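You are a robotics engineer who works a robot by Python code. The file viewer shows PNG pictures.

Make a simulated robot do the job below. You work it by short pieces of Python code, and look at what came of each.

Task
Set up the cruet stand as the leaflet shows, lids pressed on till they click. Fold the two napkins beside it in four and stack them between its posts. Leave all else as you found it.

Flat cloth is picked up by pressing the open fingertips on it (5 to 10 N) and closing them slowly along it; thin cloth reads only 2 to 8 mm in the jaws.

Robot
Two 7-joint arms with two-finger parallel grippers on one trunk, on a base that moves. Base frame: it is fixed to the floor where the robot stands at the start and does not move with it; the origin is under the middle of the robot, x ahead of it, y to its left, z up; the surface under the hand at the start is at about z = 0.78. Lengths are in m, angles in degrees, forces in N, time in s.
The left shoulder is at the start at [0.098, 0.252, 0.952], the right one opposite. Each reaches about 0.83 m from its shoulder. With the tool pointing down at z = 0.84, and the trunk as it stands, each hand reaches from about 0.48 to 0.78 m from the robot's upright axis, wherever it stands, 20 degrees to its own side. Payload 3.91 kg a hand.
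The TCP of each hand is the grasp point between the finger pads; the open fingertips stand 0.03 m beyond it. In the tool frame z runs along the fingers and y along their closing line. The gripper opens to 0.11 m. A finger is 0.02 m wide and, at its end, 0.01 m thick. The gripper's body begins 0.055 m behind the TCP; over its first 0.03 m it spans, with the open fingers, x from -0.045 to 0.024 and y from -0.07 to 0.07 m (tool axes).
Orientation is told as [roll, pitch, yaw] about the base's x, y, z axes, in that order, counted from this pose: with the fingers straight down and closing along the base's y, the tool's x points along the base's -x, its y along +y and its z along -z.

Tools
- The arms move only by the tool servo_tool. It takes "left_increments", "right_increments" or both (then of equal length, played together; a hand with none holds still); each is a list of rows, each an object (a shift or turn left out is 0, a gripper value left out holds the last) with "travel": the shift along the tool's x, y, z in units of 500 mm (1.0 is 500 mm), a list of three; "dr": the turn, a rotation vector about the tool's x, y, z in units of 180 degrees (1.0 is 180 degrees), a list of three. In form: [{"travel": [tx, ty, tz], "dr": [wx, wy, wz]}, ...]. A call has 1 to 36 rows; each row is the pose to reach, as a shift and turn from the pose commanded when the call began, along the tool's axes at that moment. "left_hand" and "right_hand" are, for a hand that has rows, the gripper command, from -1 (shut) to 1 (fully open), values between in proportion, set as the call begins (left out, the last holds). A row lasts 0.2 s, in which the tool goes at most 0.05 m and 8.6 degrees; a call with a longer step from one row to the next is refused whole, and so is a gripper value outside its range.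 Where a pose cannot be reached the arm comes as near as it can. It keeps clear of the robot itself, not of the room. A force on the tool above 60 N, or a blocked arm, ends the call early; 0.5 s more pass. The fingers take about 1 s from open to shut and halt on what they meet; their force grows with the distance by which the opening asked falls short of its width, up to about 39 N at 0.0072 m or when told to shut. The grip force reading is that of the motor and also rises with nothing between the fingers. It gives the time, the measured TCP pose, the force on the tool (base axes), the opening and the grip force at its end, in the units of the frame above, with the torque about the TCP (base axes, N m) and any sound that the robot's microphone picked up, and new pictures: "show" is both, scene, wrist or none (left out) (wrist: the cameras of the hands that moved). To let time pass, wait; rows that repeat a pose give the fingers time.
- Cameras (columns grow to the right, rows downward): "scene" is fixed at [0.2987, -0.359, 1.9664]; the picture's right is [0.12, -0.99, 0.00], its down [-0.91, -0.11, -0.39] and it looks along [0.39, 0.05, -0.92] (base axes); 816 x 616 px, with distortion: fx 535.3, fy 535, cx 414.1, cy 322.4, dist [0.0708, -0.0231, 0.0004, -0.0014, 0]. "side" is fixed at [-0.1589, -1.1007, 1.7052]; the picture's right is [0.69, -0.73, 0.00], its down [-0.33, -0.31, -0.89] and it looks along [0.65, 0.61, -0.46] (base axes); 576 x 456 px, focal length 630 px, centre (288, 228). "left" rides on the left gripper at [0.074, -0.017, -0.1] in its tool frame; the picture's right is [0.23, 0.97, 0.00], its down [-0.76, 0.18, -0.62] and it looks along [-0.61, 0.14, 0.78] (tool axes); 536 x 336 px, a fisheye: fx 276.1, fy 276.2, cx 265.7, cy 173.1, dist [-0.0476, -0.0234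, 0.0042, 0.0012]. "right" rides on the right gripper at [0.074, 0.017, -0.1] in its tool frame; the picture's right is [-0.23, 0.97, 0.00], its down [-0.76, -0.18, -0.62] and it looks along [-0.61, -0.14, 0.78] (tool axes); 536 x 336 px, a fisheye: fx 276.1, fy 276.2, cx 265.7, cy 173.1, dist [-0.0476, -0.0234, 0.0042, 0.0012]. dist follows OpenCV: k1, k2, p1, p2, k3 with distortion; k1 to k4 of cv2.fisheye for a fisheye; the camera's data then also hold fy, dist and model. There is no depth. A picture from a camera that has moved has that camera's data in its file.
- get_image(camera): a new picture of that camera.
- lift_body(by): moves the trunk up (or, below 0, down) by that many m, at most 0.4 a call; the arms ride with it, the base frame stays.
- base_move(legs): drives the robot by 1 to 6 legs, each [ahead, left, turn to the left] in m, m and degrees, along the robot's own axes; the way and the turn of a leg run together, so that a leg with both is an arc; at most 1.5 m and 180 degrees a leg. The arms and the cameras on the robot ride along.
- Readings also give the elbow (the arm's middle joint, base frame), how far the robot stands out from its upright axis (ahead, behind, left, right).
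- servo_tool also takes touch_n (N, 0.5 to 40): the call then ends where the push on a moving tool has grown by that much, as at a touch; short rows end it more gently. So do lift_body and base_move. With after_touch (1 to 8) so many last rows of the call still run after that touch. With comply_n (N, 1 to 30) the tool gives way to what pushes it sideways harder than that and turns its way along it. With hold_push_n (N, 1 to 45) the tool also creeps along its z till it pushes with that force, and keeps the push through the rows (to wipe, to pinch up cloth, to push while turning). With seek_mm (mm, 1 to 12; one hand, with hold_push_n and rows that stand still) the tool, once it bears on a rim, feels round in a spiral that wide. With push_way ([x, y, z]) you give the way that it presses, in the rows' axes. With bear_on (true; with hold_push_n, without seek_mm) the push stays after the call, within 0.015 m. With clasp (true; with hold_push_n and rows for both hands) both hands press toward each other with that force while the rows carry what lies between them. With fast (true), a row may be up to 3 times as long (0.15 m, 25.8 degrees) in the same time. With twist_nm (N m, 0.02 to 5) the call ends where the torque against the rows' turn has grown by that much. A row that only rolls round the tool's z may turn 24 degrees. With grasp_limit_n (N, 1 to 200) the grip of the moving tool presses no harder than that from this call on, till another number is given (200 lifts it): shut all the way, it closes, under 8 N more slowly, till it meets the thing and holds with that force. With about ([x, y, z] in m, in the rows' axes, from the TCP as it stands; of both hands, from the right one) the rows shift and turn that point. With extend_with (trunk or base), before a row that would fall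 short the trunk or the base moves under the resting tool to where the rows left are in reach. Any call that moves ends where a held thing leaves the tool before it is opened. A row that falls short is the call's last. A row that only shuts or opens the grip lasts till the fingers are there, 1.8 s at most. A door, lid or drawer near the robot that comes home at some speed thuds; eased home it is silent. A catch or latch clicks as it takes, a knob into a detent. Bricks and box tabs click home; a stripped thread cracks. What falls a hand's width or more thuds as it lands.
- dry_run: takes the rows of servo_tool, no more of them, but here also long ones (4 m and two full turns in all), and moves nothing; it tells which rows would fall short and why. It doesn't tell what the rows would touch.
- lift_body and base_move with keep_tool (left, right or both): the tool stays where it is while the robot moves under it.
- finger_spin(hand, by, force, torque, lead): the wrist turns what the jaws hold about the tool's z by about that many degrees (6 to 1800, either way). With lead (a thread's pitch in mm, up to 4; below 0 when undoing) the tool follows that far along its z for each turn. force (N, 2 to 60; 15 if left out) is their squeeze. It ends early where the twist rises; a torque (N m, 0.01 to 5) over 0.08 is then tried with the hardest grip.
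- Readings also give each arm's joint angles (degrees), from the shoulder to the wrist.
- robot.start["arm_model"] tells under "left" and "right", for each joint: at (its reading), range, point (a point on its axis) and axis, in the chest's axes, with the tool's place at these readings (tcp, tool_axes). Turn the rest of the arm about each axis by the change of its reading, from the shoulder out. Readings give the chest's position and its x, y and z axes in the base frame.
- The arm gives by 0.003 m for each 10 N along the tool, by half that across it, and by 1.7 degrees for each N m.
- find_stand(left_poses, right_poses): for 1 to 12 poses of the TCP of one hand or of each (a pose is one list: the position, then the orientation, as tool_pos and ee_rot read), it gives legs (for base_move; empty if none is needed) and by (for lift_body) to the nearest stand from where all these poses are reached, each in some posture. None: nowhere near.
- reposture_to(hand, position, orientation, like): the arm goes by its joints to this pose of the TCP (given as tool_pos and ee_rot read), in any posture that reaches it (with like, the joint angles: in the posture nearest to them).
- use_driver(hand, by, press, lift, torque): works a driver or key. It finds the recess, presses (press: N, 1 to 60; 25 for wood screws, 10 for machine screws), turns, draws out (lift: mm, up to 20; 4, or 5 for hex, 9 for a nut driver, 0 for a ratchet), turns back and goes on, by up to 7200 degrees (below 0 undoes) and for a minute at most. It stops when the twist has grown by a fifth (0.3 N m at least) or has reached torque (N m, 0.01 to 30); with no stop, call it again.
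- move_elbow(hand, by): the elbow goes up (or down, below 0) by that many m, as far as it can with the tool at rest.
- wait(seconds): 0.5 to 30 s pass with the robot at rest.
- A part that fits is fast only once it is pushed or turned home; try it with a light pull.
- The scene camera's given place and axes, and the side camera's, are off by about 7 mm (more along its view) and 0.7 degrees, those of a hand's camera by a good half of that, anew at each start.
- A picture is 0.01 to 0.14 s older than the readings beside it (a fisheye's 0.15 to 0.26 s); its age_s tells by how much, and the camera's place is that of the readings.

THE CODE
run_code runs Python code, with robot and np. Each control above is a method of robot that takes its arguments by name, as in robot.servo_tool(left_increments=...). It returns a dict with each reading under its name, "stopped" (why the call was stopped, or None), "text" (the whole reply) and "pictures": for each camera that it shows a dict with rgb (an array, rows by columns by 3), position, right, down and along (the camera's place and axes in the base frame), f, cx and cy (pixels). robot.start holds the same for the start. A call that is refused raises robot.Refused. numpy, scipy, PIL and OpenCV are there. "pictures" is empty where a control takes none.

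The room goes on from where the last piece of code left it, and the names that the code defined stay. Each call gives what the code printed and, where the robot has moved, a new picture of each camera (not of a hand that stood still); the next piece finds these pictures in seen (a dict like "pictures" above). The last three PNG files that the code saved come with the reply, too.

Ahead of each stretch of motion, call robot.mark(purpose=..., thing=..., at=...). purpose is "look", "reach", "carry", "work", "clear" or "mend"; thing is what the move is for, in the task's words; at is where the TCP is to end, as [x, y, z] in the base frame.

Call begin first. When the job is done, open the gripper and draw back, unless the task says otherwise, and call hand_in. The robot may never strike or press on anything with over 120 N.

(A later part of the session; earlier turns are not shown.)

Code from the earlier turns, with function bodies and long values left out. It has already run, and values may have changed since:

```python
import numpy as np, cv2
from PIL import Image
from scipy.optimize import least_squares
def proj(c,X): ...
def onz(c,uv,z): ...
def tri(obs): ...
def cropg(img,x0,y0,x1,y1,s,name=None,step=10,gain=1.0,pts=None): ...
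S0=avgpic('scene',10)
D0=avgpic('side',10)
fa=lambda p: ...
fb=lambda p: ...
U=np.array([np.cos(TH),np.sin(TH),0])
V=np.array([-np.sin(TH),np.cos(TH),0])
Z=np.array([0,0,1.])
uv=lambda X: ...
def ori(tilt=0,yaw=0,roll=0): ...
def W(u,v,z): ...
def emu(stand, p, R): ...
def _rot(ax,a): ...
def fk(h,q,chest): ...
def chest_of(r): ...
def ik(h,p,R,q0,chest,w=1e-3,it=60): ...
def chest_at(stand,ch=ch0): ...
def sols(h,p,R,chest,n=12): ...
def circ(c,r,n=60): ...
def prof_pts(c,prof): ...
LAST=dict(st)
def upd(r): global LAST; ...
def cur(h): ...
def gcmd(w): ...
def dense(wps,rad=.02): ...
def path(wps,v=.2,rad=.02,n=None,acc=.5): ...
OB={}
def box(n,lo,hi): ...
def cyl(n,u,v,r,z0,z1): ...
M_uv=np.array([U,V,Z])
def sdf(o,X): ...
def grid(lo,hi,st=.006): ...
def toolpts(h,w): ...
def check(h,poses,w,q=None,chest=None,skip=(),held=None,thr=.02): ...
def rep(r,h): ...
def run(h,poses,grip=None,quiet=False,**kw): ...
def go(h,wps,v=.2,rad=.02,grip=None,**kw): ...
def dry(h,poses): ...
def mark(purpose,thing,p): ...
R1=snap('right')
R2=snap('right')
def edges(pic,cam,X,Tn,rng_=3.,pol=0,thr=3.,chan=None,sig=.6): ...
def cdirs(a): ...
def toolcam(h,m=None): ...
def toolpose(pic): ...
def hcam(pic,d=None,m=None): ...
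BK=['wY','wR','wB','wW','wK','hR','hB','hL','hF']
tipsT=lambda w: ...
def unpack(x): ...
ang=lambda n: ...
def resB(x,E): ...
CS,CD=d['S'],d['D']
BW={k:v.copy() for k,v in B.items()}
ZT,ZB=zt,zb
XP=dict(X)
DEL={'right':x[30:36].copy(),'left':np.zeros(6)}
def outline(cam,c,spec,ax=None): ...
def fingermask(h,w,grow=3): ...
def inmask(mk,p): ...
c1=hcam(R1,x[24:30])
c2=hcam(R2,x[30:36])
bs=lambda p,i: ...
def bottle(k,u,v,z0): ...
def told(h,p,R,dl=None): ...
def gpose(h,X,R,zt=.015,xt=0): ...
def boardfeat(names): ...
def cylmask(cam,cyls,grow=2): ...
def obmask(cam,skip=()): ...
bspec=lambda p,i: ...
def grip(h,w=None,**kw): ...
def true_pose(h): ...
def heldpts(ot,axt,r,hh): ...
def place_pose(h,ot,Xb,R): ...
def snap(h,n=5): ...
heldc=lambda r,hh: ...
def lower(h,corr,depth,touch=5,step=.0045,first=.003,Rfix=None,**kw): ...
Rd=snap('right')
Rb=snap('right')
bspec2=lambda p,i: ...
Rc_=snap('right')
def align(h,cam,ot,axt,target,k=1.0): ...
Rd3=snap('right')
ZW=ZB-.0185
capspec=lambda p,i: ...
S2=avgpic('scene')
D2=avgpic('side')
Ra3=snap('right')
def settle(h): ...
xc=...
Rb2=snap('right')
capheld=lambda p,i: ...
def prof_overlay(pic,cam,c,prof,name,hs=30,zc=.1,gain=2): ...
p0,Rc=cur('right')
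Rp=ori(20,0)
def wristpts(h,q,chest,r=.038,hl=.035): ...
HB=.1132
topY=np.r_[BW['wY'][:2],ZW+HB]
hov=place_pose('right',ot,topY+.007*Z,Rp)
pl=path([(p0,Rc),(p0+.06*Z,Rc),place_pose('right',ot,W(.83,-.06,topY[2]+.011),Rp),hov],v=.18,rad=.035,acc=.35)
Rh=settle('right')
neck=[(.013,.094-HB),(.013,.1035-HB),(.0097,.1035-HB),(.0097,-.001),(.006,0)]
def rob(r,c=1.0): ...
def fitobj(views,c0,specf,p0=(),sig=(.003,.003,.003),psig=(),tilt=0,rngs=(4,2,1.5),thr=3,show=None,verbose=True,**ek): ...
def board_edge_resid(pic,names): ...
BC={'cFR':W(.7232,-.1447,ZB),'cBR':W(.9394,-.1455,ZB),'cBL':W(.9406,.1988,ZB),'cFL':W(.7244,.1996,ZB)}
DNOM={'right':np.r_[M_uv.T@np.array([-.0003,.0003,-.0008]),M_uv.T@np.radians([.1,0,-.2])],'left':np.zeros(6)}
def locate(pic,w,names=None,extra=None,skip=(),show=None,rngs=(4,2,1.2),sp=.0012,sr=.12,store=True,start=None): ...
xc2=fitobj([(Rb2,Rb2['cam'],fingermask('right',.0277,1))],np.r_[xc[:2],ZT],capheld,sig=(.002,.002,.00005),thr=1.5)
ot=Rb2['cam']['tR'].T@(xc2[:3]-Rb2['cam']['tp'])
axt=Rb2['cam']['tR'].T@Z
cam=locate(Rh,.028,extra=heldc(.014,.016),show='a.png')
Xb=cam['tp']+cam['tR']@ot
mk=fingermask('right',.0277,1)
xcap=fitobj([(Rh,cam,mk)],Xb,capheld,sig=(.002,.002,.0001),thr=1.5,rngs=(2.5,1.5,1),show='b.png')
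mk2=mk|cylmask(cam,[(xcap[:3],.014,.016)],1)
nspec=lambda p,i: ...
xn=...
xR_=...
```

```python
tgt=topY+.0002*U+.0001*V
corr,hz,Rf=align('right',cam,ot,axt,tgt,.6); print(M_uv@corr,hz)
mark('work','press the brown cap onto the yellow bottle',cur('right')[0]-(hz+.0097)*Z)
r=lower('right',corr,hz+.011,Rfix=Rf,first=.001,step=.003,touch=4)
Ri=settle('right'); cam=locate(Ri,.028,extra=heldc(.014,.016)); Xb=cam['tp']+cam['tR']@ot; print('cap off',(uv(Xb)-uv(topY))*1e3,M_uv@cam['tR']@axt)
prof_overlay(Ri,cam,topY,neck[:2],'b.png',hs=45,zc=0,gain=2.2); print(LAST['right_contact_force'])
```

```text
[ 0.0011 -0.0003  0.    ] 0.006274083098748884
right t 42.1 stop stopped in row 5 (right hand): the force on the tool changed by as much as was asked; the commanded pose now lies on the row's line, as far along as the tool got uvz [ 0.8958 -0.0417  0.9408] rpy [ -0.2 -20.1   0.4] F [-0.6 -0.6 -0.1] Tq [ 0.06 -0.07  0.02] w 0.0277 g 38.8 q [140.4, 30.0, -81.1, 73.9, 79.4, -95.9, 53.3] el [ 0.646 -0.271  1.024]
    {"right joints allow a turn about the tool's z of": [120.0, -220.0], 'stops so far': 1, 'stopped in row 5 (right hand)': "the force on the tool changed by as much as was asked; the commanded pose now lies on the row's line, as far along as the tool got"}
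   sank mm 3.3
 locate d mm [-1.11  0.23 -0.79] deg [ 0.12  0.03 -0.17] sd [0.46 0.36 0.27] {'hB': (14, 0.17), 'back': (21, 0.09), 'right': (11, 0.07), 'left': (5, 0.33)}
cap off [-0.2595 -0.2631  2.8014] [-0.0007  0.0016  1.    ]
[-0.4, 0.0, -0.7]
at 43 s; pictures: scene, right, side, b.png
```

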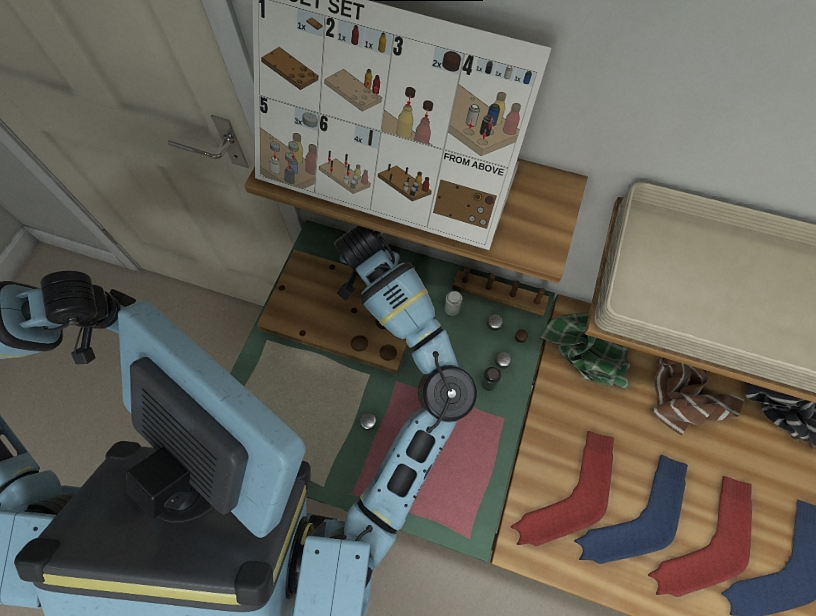

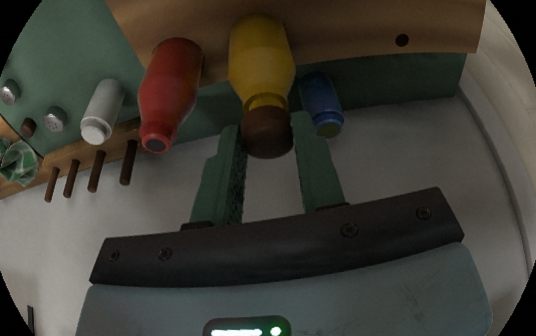

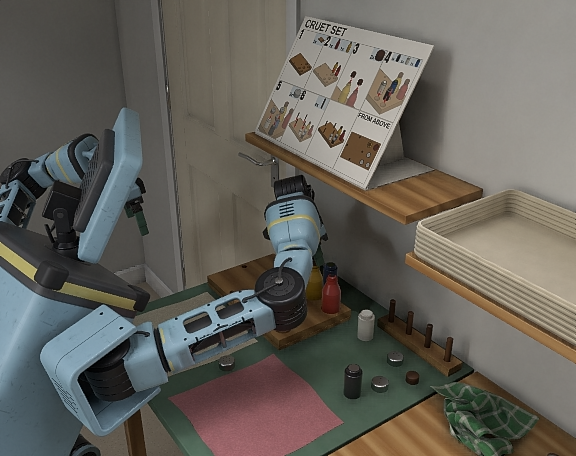

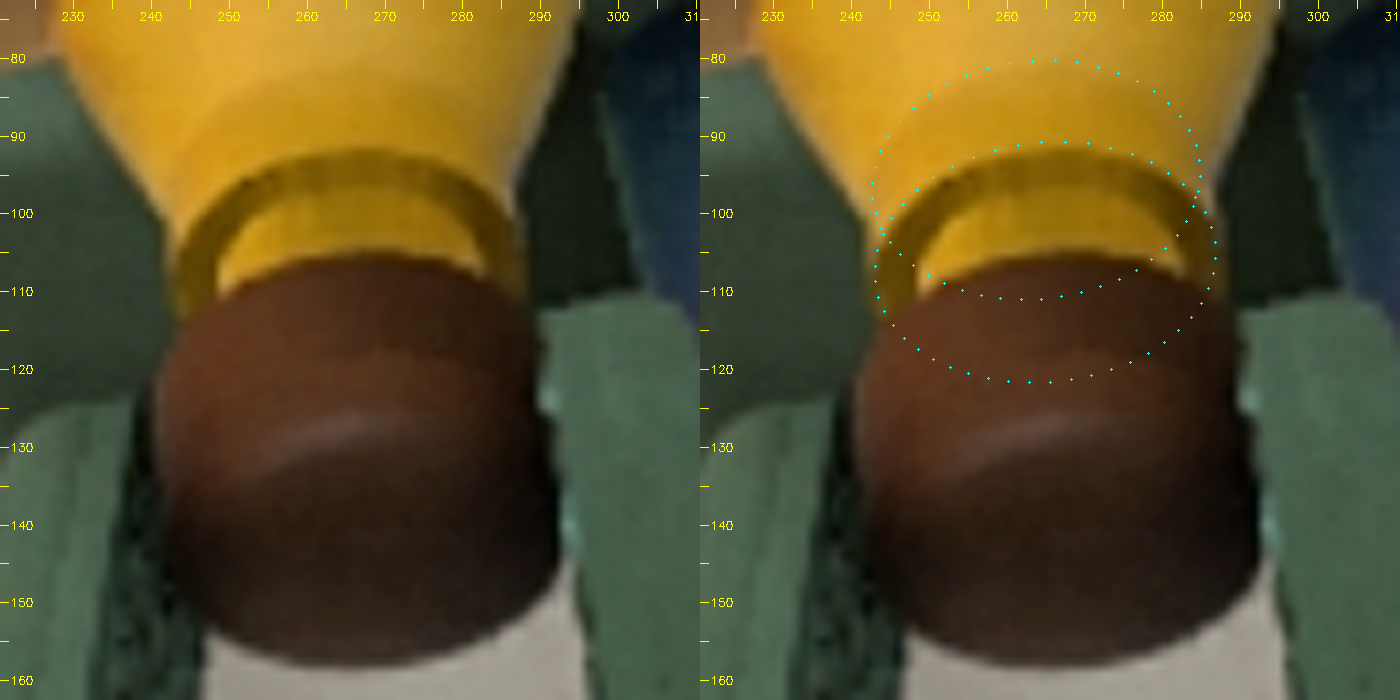

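```python
for k,wk in(('Y','wY'),('R','wR')):
    xm=fitobj([(S2,CS,None),(D2,CD,None)],np.r_[BW[wk][:2],.904],lambda p,i:[('arc',.0066,0,0,340,18)],sig=(.003,.003,.003),chan=[1,0,0],rngs=(1.5,1,1)); print(k,(uv(xm[:3])-uv(BW[wk]))*1e3)
for k in('Y','R'):
    xm=fitobj([(S0,CS,None),(D0,CD,None)],XP[k],lambda p,i:[('arc',.0066,0,0,340,18)],sig=(.003,.003,.003),chan=[1,0,0],rngs=(1.5,1,1)); print(k,'on table, height',xm[2]-ZT)
a=cropg(D2['rgb'],295,250,350,320,12,gain=2,step=5,pts=[proj(CD,circ(np.r_[BW[wk][:2],ZW+z],r_,24)) for wk in('wY','wR') for r_,z in((.0066,HB),(.023,.069))])
b=cropg(S2['rgb'],365,255,420,325,12,gain=2,step=5,pts=[proj(CS,circ(np.r_[BW[wk][:2],ZW+z],r_,24)) for wk in('wY','wR') for r_,z in((.0066,HB),(.023,.069))])
Image.fromarray(np.hstack([a,b])).save('a.png')
print(r['text'])
```

```text
fit uvz [ 0.9024 -0.0415  0.9043] tilt [-0.  0.] p [] n 36 med 0.25 sd mm [0.51 0.34 0.6 ]
Y [ 0.45   -0.7497 95.1976]
  fit uvz [ 0.9008 -0.1142  0.905 ] tilt [-0.  0.] p [] n 31 med 0.14 sd mm [0.49 0.32 0.6 ]
R [-0.5643 -1.4824 95.8547]
  fit uvz [ 0.8338 -0.2647  0.8918] tilt [-0.  0.] p [] n 36 med 0.19 sd mm [0.4  0.25 0.53]
Y on table, height 0.11267776315222866
  fit uvz [ 1.0004 -0.0867  0.8921] tilt [ 0. -0.] p [] n 35 med 0.21 sd mm [0.64 0.39 0.57]
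R on table, height 0.11298225411690266
time_s: 42.1
left_tool_pos: [0.6653, 0.2303, 0.9609]
left_ee_rot: [0.1, -10.0, -16.7]
left_contact_force: [0.1, 0.3, 0.1]
left_torque: [-0.04, 0.03, 0.0]
left_width: 0.1099
left_finger_force: 0.1
left_joint angles: [146.8, 52.0, -77.2, 114.6, -75.1, 103.1, -130.8]
left_elbow: [0.501, 0.495, 1.0349]
right_tool_pos: [0.8691, -0.221, 0.9408]
right_ee_rot: [-0.2, -20.1, -11.2]
right_contact_force: [-0.7, -0.5, -0.1]
right_torque: [0.04, -0.08, 0.02]
right_width: 0.0277
right_finger_force: 38.8
right_joint angles: [140.4, 30.0, -81.1, 73.9, 79.4, -95.9, 53.3]
right_elbow: [0.5788, -0.3951, 1.0242]
right joints allow a turn about the tool's z of: [120.0, -220.0]
trunk travel left (down, up): [-0.215, 0.3]
robot x, y, heading: [0.1887, -0.0011, -0.2]
stands out: [0.71, 0.32, 0.57, 0.47]
chest position: [0.2696, -0.0009, 0.968]
chest axes: [[0.7865, -0.0036, -0.6176], [0.0046, 1.0, 0.0], [0.6176, -0.0028, 0.7865]]
stops so far: 1
stopped in row 5 (right hand): the force on the tool changed by as much as was asked; the commanded pose now lies on the row's line, as far along as the tool got
at 43 s; pictures: a.png
```

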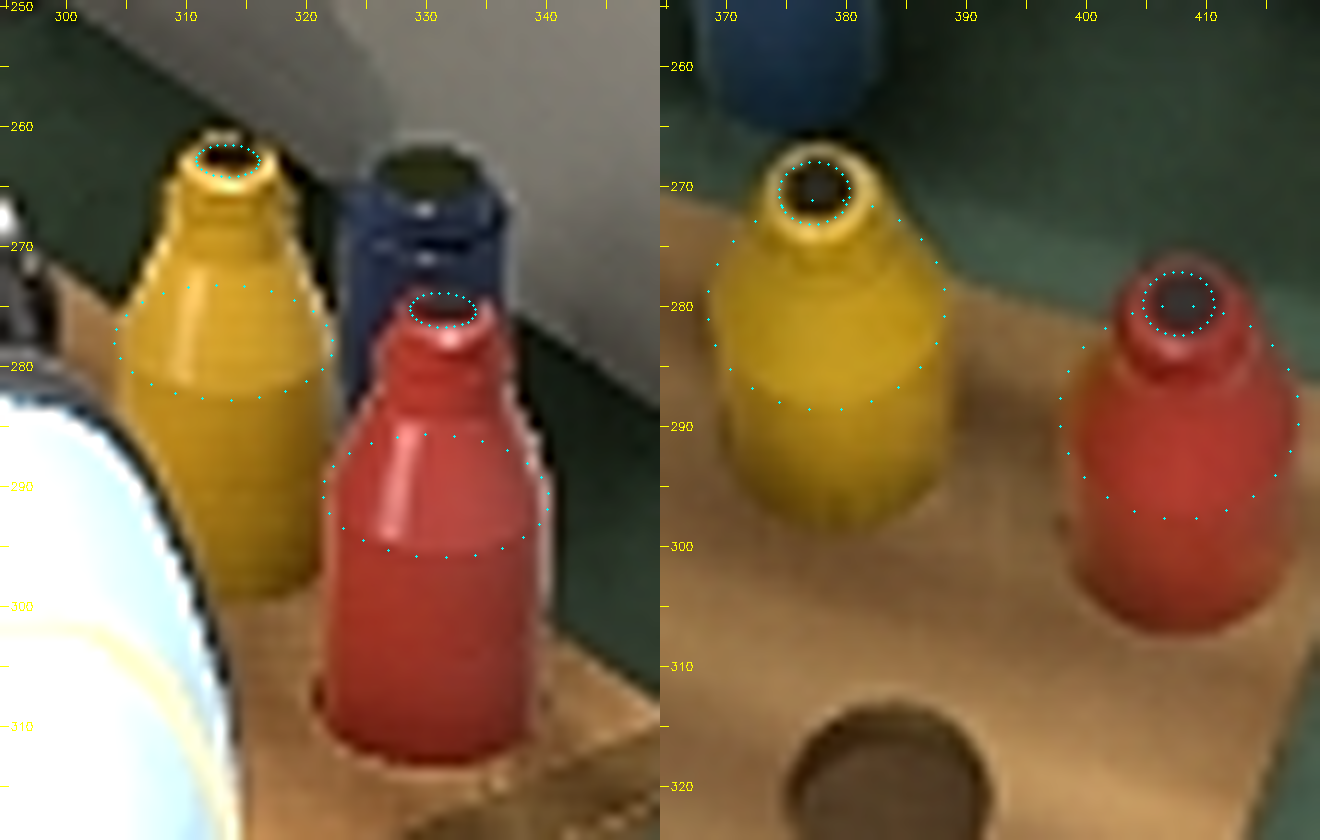

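```python
def press(h,F,n=7,shift=None,**kw):
    p0,R0_=cur(h); d=R0_.T@(-Z); sh=np.zeros(3) if shift is None else R0_.T@shift/.5
    r=upd(robot.servo_tool(**{h+'_increments':[{'travel':[float(a) for a in sh]}]*n},hold_push_n=F,push_way=[float(a) for a in d],**kw)); rep(r,h); print('   moved mm',(M_uv@(cur(h)[0]-p0)*1e3).round(1)); return r
r=press('right',22,7,shift=.0003*U+.0003*V)
Rj=snap('right'); cam=locate(Rj,.028,extra=heldc(.014,.016)); Xb=cam['tp']+cam['tR']@ot; print('cap off',(uv(Xb)-uv(topY))*1e3,M_uv@cam['tR']@axt)
prof_overlay(Rj,cam,topY,neck[:2],'b.png',hs=45,zc=0,gain=2.2)
```

```text
right t 44.2 stop None uvz [ 0.8944 -0.0407  0.9308] rpy [  0.1 -21.1   0.2] F [-3.4 -1.8 20.9] Tq [-0.07 -0.24 -0.04] w 0.0277 g 38.8 q [139.0, 30.8, -80.9, 75.8, 78.1, -94.6, 54.5] el [ 0.647 -0.275  1.017]
    {'left_mean force': [-0.11, 0.1, -0.11], 'right_mean force': [-2.06, -0.42, 13.45], "right joints allow a turn about the tool's z of": [120.0, -220.0], 'heard': 'snap', 'stops so far': 1}
   moved mm [-1.7  0.7 -9.9]
 locate d mm [-1.13  0.15 -0.84] deg [ 0.14  0.03 -0.2 ] sd [0.44 0.35 0.25] {'hB': (14, 0.13), 'back': (21, 0.1), 'right': (13, 0.03), 'left': (5, 0.25)}
cap off [-1.4519  0.3331 -6.9642] [-0.0173 -0.0028  0.9998]
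at 44 s; pictures: scene, right, side, b.png
```

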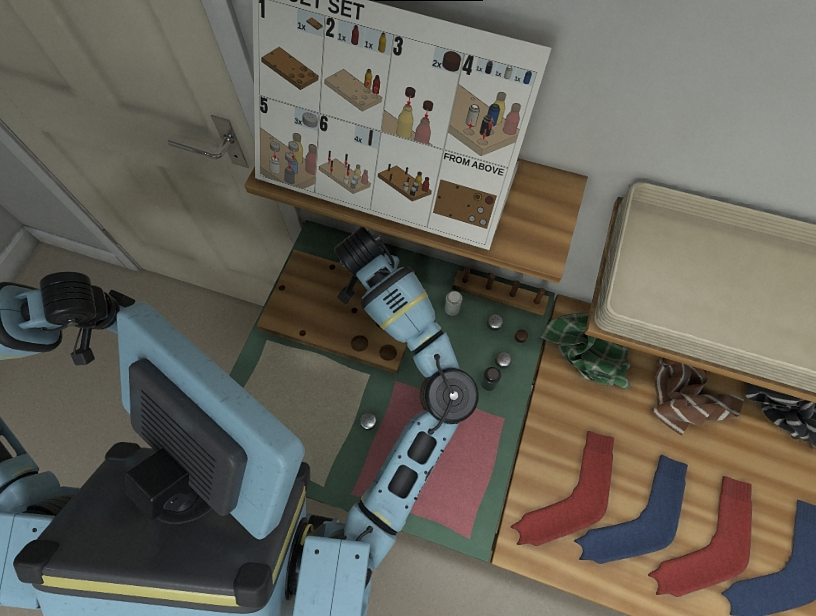

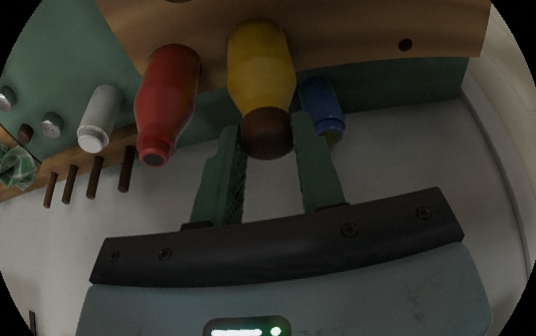

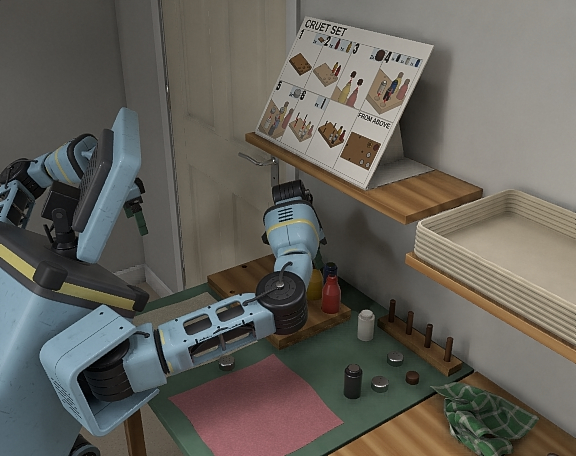

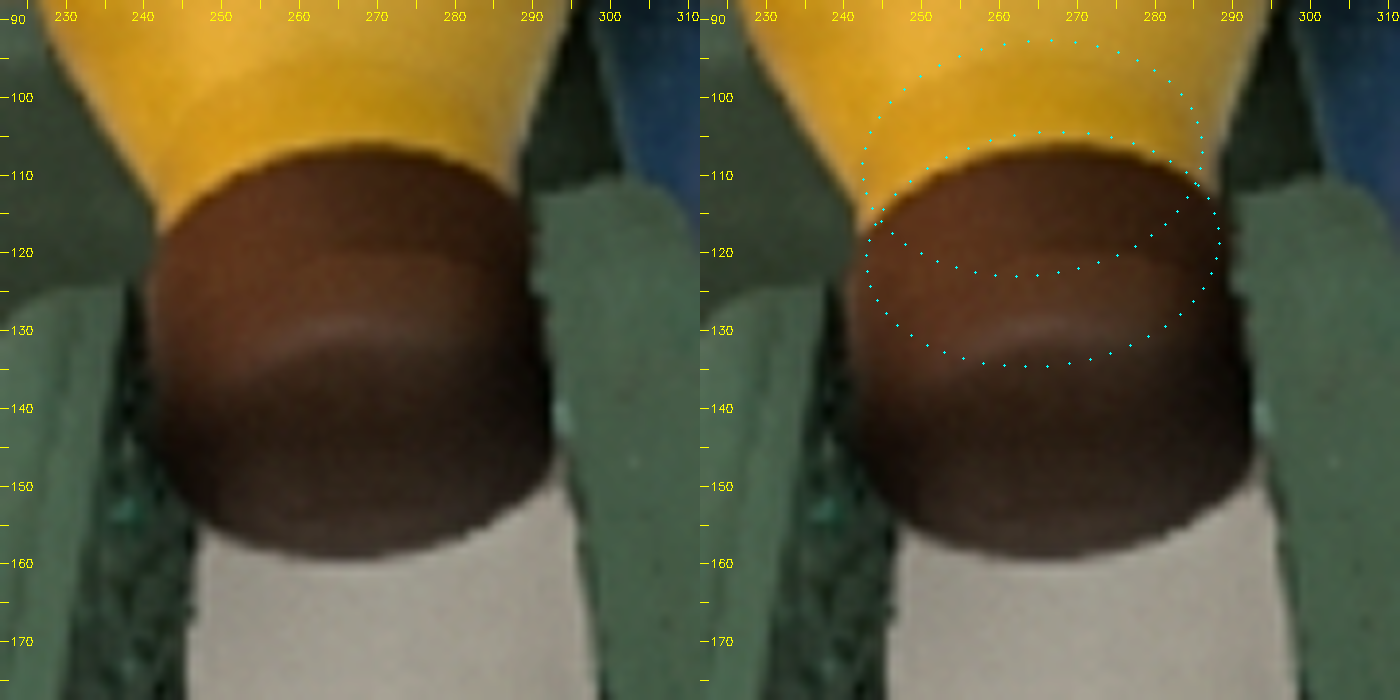

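```python
def rel(h,d,grip_=None,n=1,**kw):
    p0,R0_=cur(h); return run(h,[(p0+np.array(d)*(i+1)/n,R0_) for i in range(n)],grip_,**kw)
mark('clear','brown cap on the yellow bottle',cur('right')[0])
r=rel('right',.0035*Z)
```

```text
right t 44.9 stop None uvz [ 0.8947 -0.0406  0.9309] rpy [ -0.  -20.9   0.3] F [-2.5 -0.7 14.2] Tq [-0.03 -0.21 -0.02] w 0.0277 g 38.6 q [139.1, 30.7, -80.9, 75.6, 78.2, -94.8, 54.3] el [ 0.647 -0.273  1.017]
    {"right joints allow a turn about the tool's z of": [120.0, -220.0], 'stops so far': 1}
at 45 s; pictures: scene, side
```

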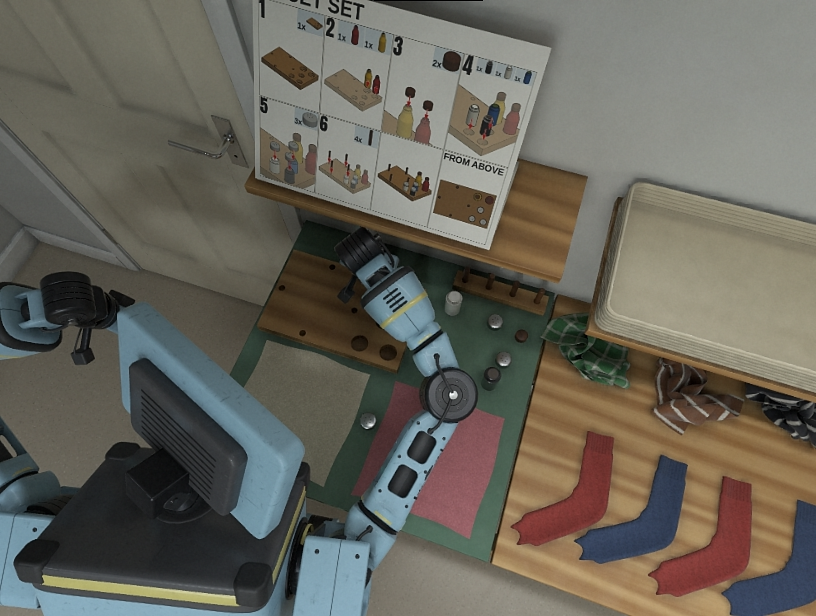

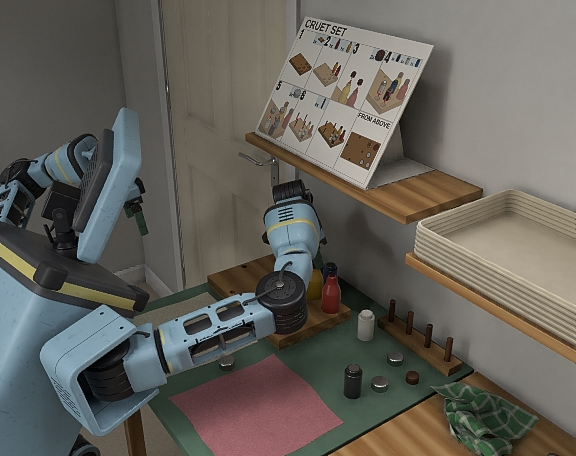

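```python
r=rel('right',.007*Z); r=grip('right',.044)
ZW=ZB-.018
for k,wk in(('Y','wY'),('R','wR')): bottle(k,*uv(BW[wk])[:2],ZW)
cyl('Yn',*uv(BW['wY'])[:2],.014,ZW,ZW+.122); cyl('Rn',*uv(BW['wR'])[:2],.013,ZW,ZW+.114)
print('cloth tip',[uv(tri([(CS,fa((1203,703))),(CD,fb((1022,849)))])[0])])
DEL['right']=DNOM['right'].copy()
p0,R0_=cur('right'); Rg=ori(20,0); g=gpose('right',np.r_[XP['cap2'][:2],ZT+.009],Rg,.026,.002); hv=(g[0]+.025*Z,g[1])
pl=path([(p0,R0_),(p0-.045*U+.006*Z,R0_),(W(.84,-.15,.935),Rg),(W(.885,-.37,.90),Rg),(hv[0]+.02*Z,hv[1]),hv],v=.22,rad=.035); check('right',pl,.044)
check('right',[g],.044,skip=('cap2',))
```

```text
right t 45.3 stop None uvz [ 0.8959 -0.041   0.9311] rpy [  0.  -20.4   0.3] F [-0.9  0.2  4.7] Tq [ 0.02 -0.15 -0.01] w 0.0277 g 38.1 q [139.2, 30.5, -80.7, 75.1, 78.5, -95.1, 54.0] el [ 0.647 -0.273  1.018]
    {"right joints allow a turn about the tool's z of": [120.0, -220.0], 'stops so far': 1}
right t 46.3 stop None uvz [ 0.896  -0.0411  0.9312] rpy [  0.  -20.6   0.3] F [-0.3 -0.1 -0.2] Tq [ 0.   -0.06 -0.01] w 0.0436 g 0.1 q [139.1, 30.6, -80.6, 75.4, 78.3, -95.1, 54.1] el [ 0.647 -0.273  1.018]
    {'left_mean force': [0.06, -0.14, -0.34], 'right_mean force': [-0.15, -0.05, -0.35], "right joints allow a turn about the tool's z of": [120.0, -220.0], 'stops so far': 1}
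cloth tip [array([ 0.9149, -0.438 ,  0.7854])]
 check n=13 ikerr 0.0001 q [129.  68. -80.  74.  82. -81.  17.] | fing-cloth 0.005@12, fing-Yn 0.008@0, fing-cap2 0.015@12, wrist-shelf 0.019@0
 check n=1 ikerr 0.0000 q [127.  69. -81.  75.  82. -78.  17.] | fing-cloth -0.002@0, fing-table 0.003@0, cam-K 0.015@0, fing-lidA 0.017@0
at 46 s; pictures: scene, right, side
```

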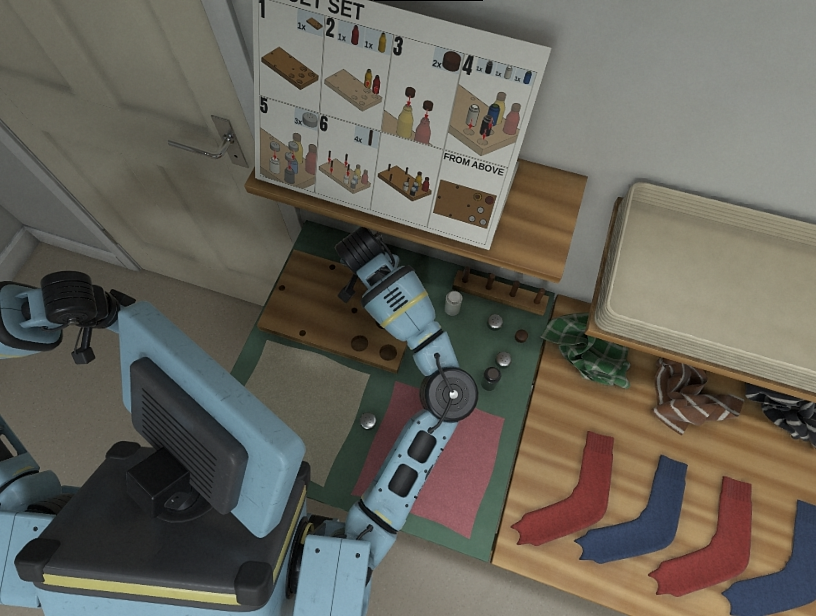

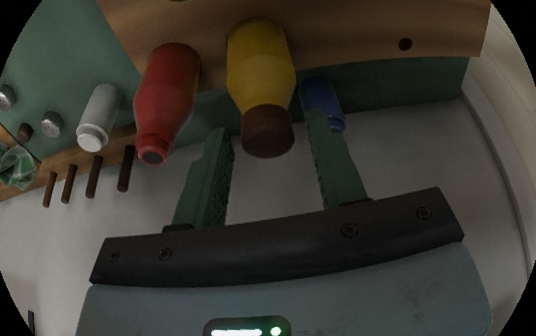

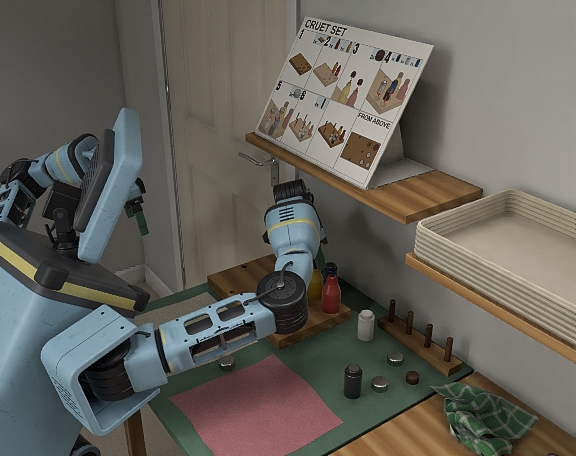

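```python
box('cloth',[.87,-.65,ZT],[1.04,-.438,.80]); box('cloth2',[.85,-.65,ZT],[1.04,-.46,.83])
mark('reach','brown cap for the red bottle',g[0]); r=run('right',pl)
Ra4=settle('right'); cam=locate(Ra4,.044,show='a.png')
xc=fitobj([(Ra4,cam,fingermask('right',.044,1))],np.r_[XP['cap2'][:2],ZT],capspec,p0=[.0139,.0158,.0004],psig=[.001,.0003,.0002],sig=(.002,.002,.0001),show='b.png',thr=1.5)
```

```text
right t 49.3 stop None uvz [ 0.8977 -0.395   0.8369] rpy [ -0.4 -19.3   0.3] F [-0.4 -0.3 -0.1] Tq [ 0.03 -0.06  0.02] w 0.0436 g 0.0 q [130.0, 68.2, -81.2, 73.8, 81.9, -81.7, 16.4] el [ 0.536 -0.453  0.963]
    {"right joints allow a turn about the tool's z of": [150.0, -190.0], 'stops so far': 1}
 locate d mm [-0.3  0.3 -0.8] deg [ 0.1  0.  -0.2] sd [1.2 1.2 1.2] {}
  fit uvz [ 0.9039 -0.3927  0.7792] tilt [-0. -0.] p [0.0139 0.0159 0.0004] n 40 med 0.11 sd mm [0.16 0.07 0.1 ]
at 50 s; pictures: scene, right, side, a.png, b.png
```

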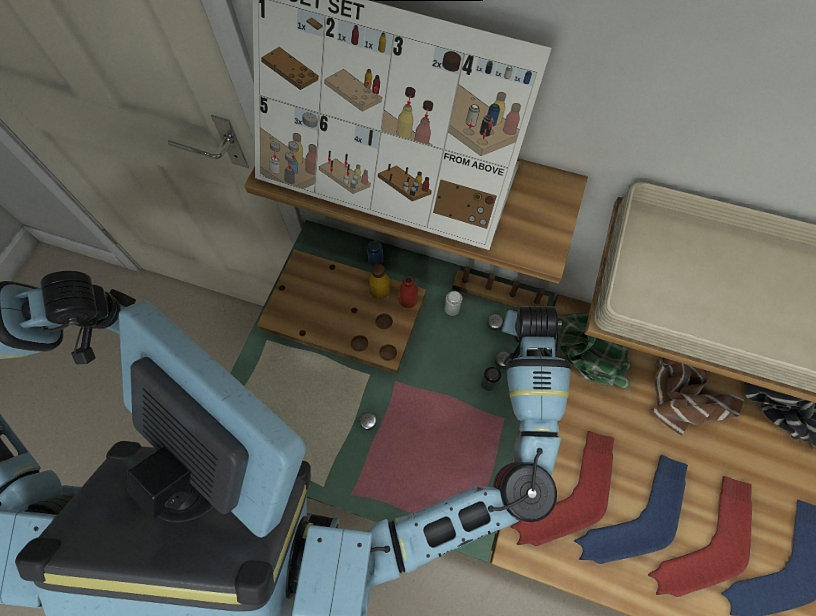

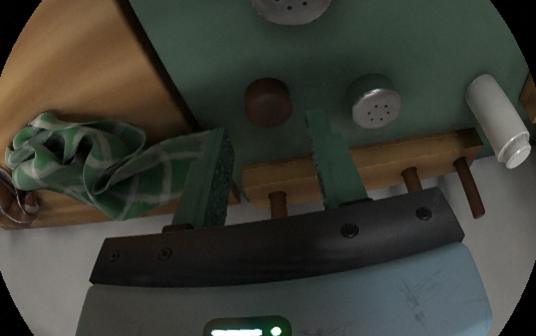

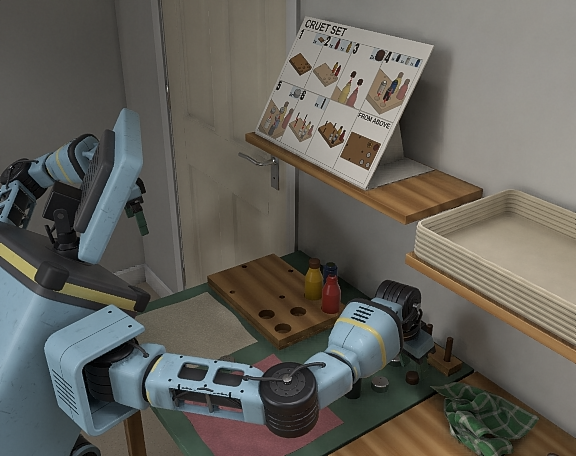

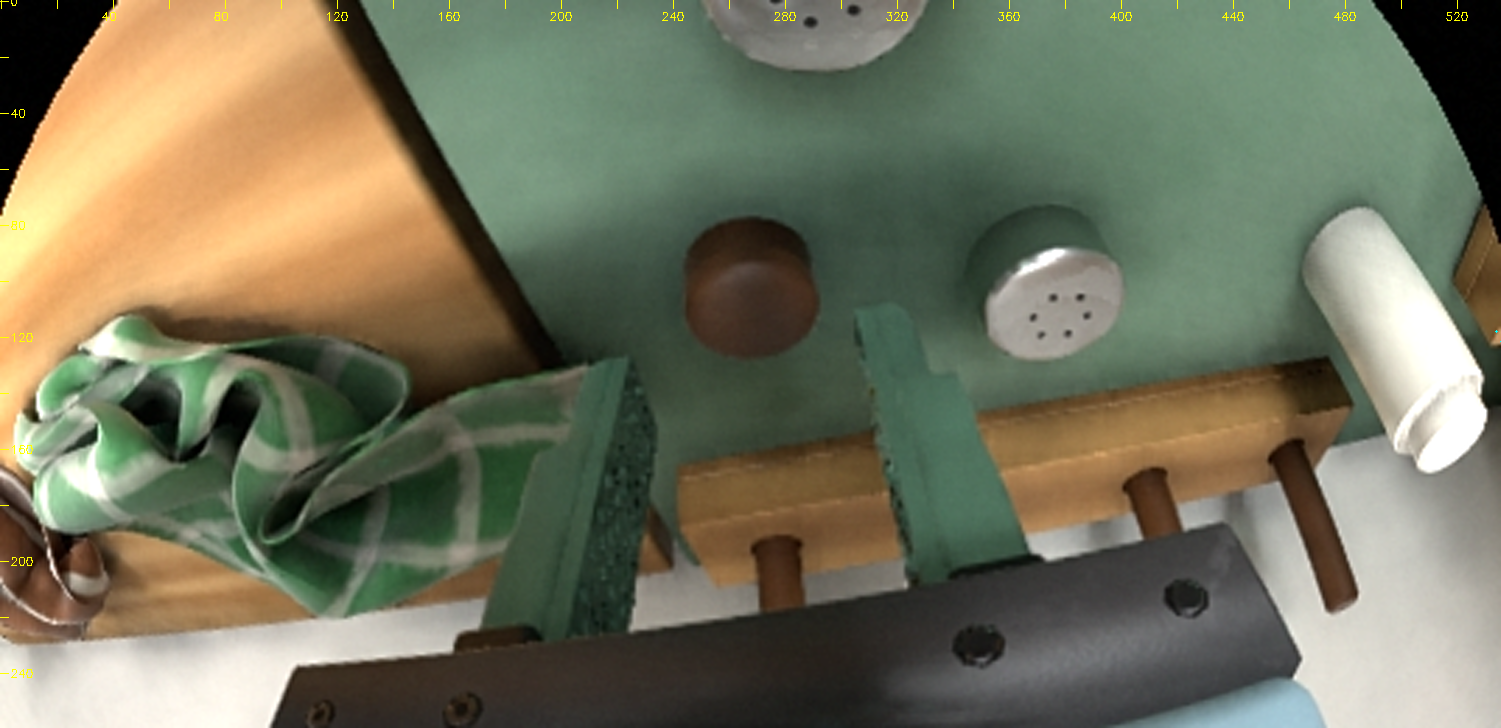

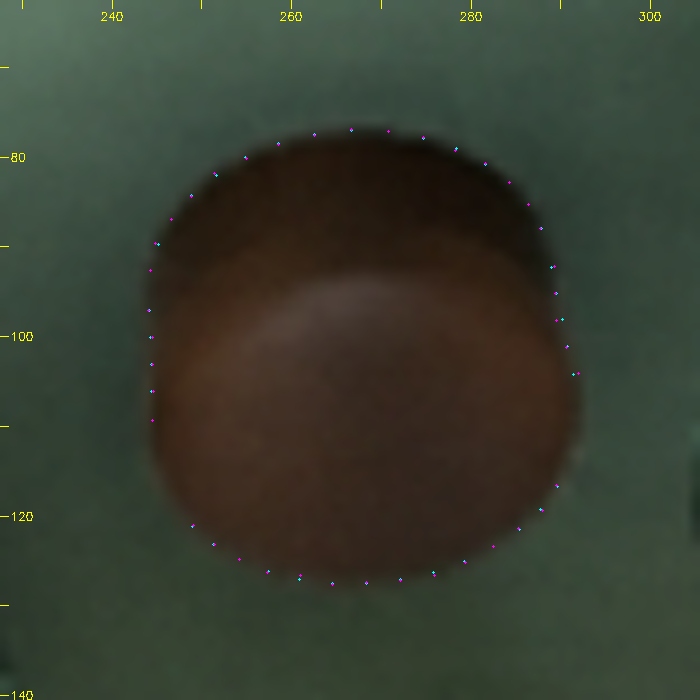

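```python
g=gpose('right',xc[:3]+.009*Z,Rg,.026,.002)
r=run('right',path([cur('right'),g],v=.08,acc=.3)); r=grip('right')
Rb4=snap('right'); cam=hcam(Rb4,DEL['right']); Rb4['cam']=cam
xc2=fitobj([(Rb4,cam,fingermask('right',.0277,1))],np.r_[xc[:2],ZT],capheld,sig=(.002,.002,.00005),thr=1.5); ot=cam['tR'].T@(xc2[:3]-cam['tp']); axt=cam['tR'].T@Z; print(ot,axt)
assert .026<r['right_width']<.029
HB=.1132; topR=np.r_[BW['wR'][:2],ZW+HB]-.0008*V
DEL['right']=Ri['dl'].copy()
p0,Rc=cur('right'); Rp=ori(20,0); hov=place_pose('right',ot,topR+.006*Z,Rp)
pl=path([(p0,Rc),(p0+.06*Z,Rc),place_pose('right',ot,W(.89,-.25,topR[2]+.008),Rp),place_pose('right',ot,W(.895,-.16,topR[2]+.009),Rp),hov],v=.18,rad=.035,acc=.35)
check('right',pl,.028,skip=('cap2',),held=heldpts(ot,axt,.014,.016))
```

```text
right t 50.8 stop None uvz [ 0.8966 -0.3924  0.8146] rpy [ -0.2 -19.8   0.3] F [-0.1 -0.  -0.1] Tq [ 0.   -0.02  0.  ] w 0.0436 g 0.0 q [127.1, 69.0, -81.3, 75.5, 81.6, -78.4, 17.6] el [ 0.533 -0.456  0.956]
    {"right joints allow a turn about the tool's z of": [150.0, -190.0], 'stops so far': 1}
right t 51.4 stop None uvz [ 0.8967 -0.3924  0.8144] rpy [ -0.2 -19.8   0.3] F [-0.2 -0.  -0.2] Tq [ 0.02 -0.05  0.01] w 0.0277 g 39.8 q [127.1, 69.0, -81.3, 75.5, 81.6, -78.4, 17.6] el [ 0.533 -0.456  0.956]
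    {'left_mean force': [0.38, -0.08, -0.41], 'right_mean force': [-0.31, -0.28, -0.17], "right joints allow a turn about the tool's z of": [150.0, -190.0], 'stops so far': 1}
  fit uvz [ 0.904  -0.3919  0.7791] tilt [0. 0.] p [] n 31 med 0.12 sd mm [0.09 0.09 0.05]
[0.0048 0.0001 0.0349] [-0.3391 -0.0007 -0.9408]
 check n=13 ikerr 0.0000 q [140.  39. -79.  78.  80. -97.  48.] | wrist-shelf 0.002@9, held-Rn 0.006@12, held-table 0.007@0, fing-Rn 0.009@12, fing-table 0.010@0
at 51 s; pictures: scene, right, side
```

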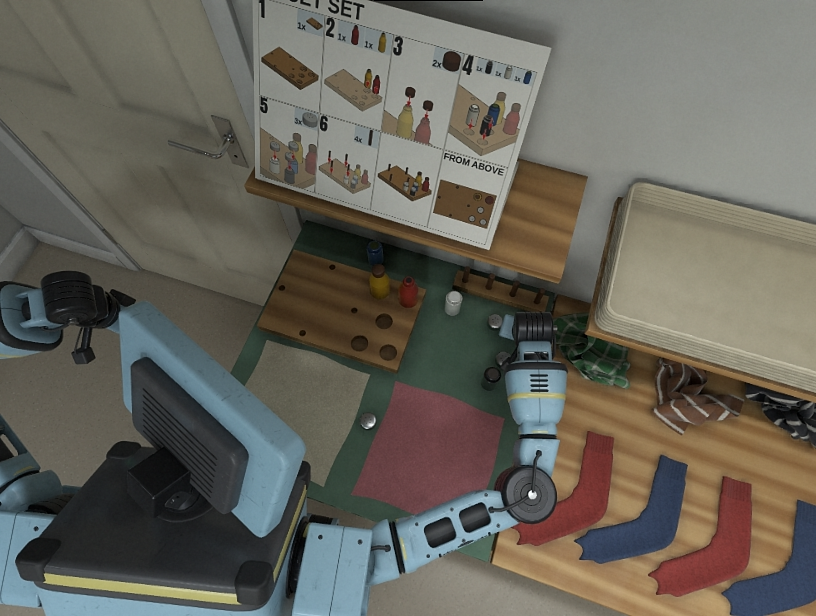

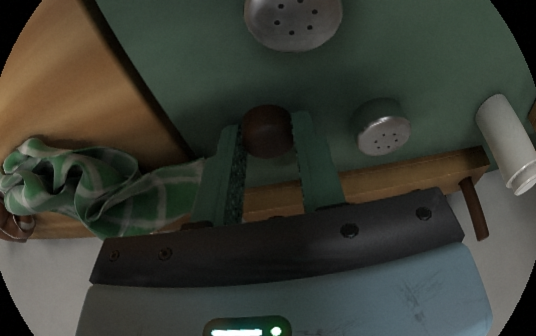

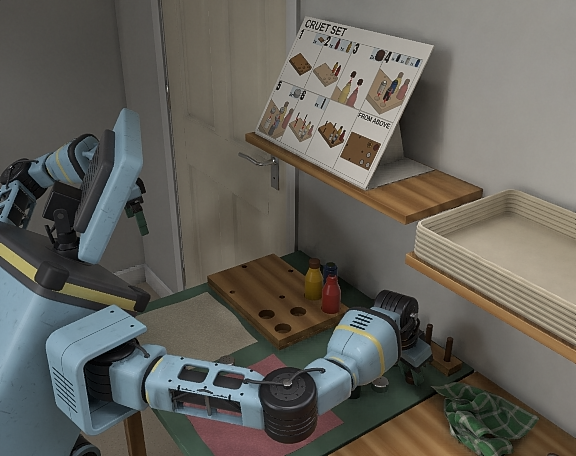

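```python
pl=path([(p0,Rc),(p0+.06*Z,Rc),place_pose('right',ot,W(.87,-.25,topR[2]+.002),Rp),place_pose('right',ot,W(.875,-.16,topR[2]+.008),Rp),hov],v=.18,rad=.035,acc=.35)
check('right',pl,.028,skip=('cap2',),held=heldpts(ot,axt,.014,.016))
mark('carry','brown cap for the red bottle',hov[0]-.006*Z); r=run('right',pl); del OB['cap2']
Rh2=settle('right'); cam=locate(Rh2,.028,extra=heldc(.014,.016),show='a.png')
Xb=cam['tp']+cam['tR']@ot; print('cap off',(uv(Xb)-uv(topR))*1e3,M_uv@cam['tR']@axt)
mk=fingermask('right',.0277,1); mk2=mk|cylmask(cam,[(Xb,.014,.016)],1)
xn=fitobj([(Rh2,cam,mk2)],topR,nspec,p0=[.0131],psig=[.0002],sig=(.003,.003,.0001),chan=[1,0,0],rngs=(3,1.5,1),show='c.png',thr=1.5); print('neck',(uv(xn[:3])-uv(topR))*1e3)
```

```text
check n=13 ikerr 0.0001 q [140.  39. -79.  78.  80. -97.  48.] | wrist-shelf 0.003@12, held-Rn 0.006@12, held-table 0.007@0, fing-Rn 0.009@12, fing-table 0.010@0
right t 54.3 stop None uvz [ 0.8946 -0.1142  0.9464] rpy [  0.3 -20.3   0. ] F [-0.3 -0.1 -0.1] Tq [ 0.01 -0.05  0.  ] w 0.0277 g 38.6 q [139.8, 39.8, -78.5, 79.0, 79.7, -97.0, 48.5] el [ 0.629 -0.325  1.016]
    {"right joints allow a turn about the tool's z of": [120.0, -220.0], 'stops so far': 1}
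 locate d mm [-0.7   0.41 -0.99] deg [ 0.11  0.02 -0.2 ] sd [0.49 0.37 0.41] {'wR': (1, 0.62), 'hB': (14, 0.04), 'back': (18, 0.11), 'right': (9, 0.09)}
cap off [-0.1939 -0.3015  7.0535] [-0.0091 -0.0086  0.9999]
  fit uvz [ 0.902  -0.1128  0.9043] tilt [0. 0.] p [0.0132] n 24 med 0.1 sd mm [0.21 0.1  0.1 ]
neck [0.6391 0.8118 0.003 ]
at 55 s; pictures: scene, right, side, a.png, c.png
```

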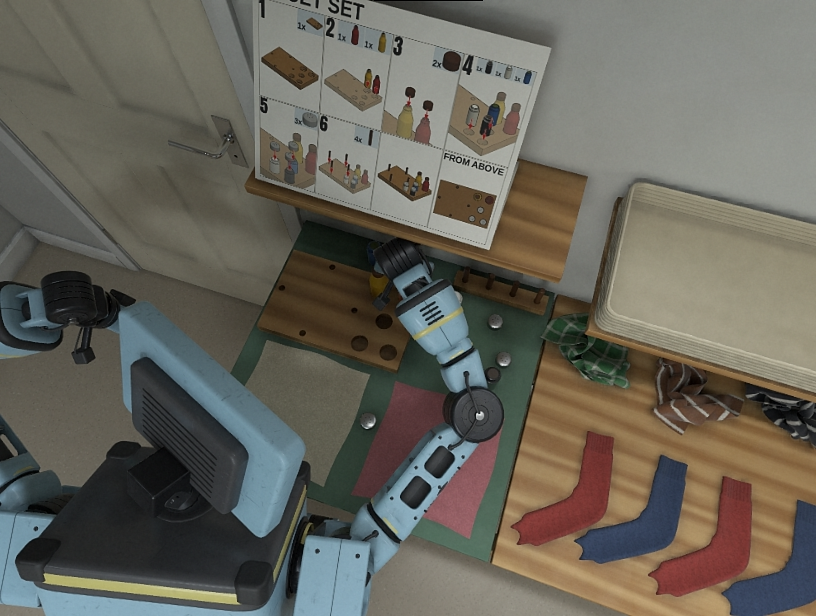

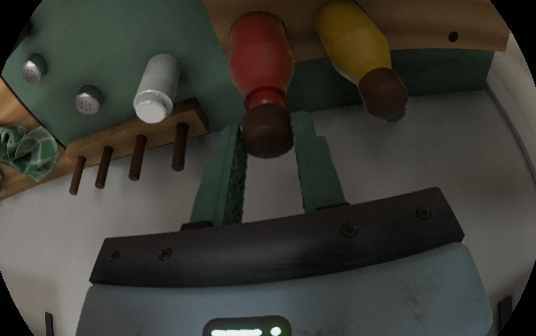

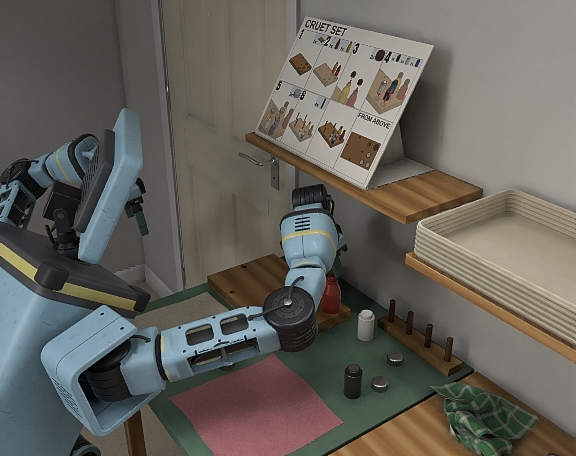

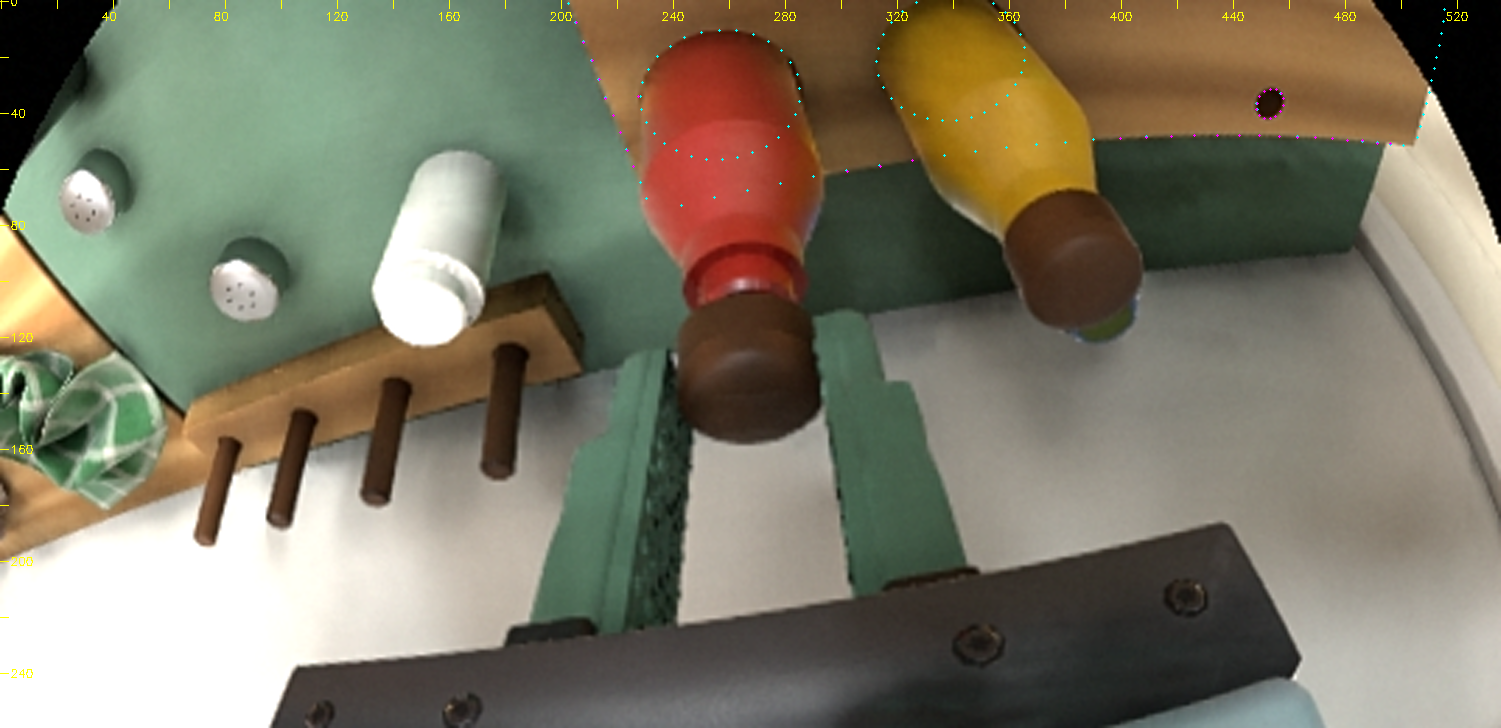

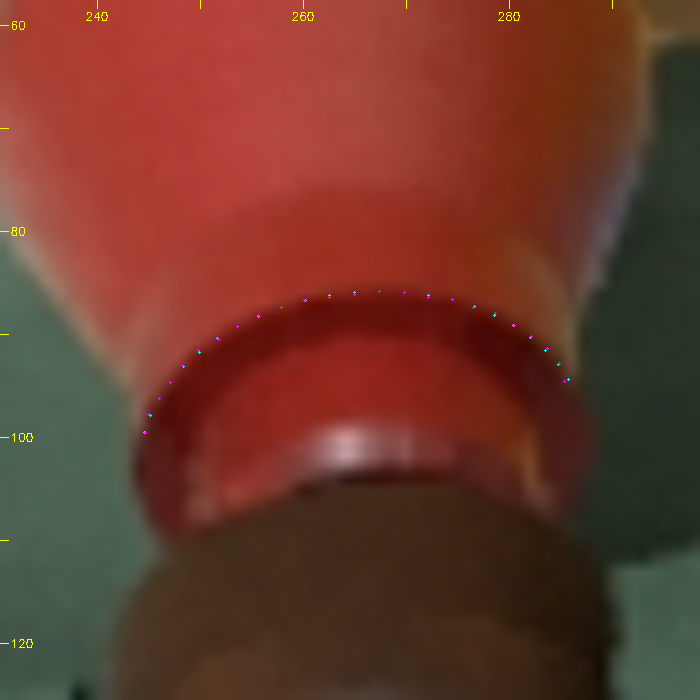

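```python
corr,hz,Rf=align('right',cam,ot,axt,xn[:3]-.0001*U,.6); print(M_uv@corr,hz)
p0,R0_=cur('right')
mark('work','press the brown cap onto the red bottle',p0-(hz+.008)*Z)
r=run('right',[(p0+corr-.0015*Z,Rf),(p0+corr-(hz-.002)*Z,Rf)])
r=press('right',22,7)
Rj2=snap('right'); cam=locate(Rj2,.028,extra=heldc(.014,.016)); Xb=cam['tp']+cam['tR']@ot; print('cap off',(uv(Xb)-uv(topR))*1e3,M_uv@cam['tR']@axt)
prof_overlay(Rj2,cam,topR,neck[:2],'b.png',hs=45,zc=0,gain=2.2)
```

```text
[0.0009 0.0013 0.    ] 0.0070078288615961215
right t 55.5 stop None uvz [ 0.8948 -0.1132  0.9412] rpy [ -0.3 -20.1   0.2] F [-0.4 -0.3 -0.2] Tq [ 0.04 -0.08  0.01] w 0.0277 g 39.3 q [139.5, 39.5, -78.8, 78.9, 79.2, -97.0, 48.6] el [ 0.631 -0.323  1.014]
    {"right joints allow a turn about the tool's z of": [120.0, -220.0], 'stops so far': 1}
right t 57.3 stop None uvz [ 0.8928 -0.1127  0.9314] rpy [  0.  -21.1   0. ] F [-0.6 -1.6 21.3] Tq [ 0.03 -0.23 -0.03] w 0.0277 g 38.8 q [138.0, 40.6, -78.5, 81.1, 78.1, -95.6, 49.8] el [ 0.63  -0.328  1.006]
    {'left_mean force': [0.36, 0.17, -0.41], 'right_mean force': [-1.37, -0.48, 12.75], "right joints allow a turn about the tool's z of": [120.0, -220.0], 'heard': 'snap', 'stops so far': 1}
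   moved mm [-2.   0.5 -9.8]
 locate d mm [-1.02  0.07 -0.8 ] deg [ 0.1   0.03 -0.19] sd [0.5  0.35 0.39] {'hB': (14, 0.14), 'back': (16, 0.1), 'right': (10, 0.09)}
cap off [-1.3623  1.1671 -8.    ] [-0.0211 -0.003   0.9998]
at 57 s; pictures: scene, right, side, b.png
```

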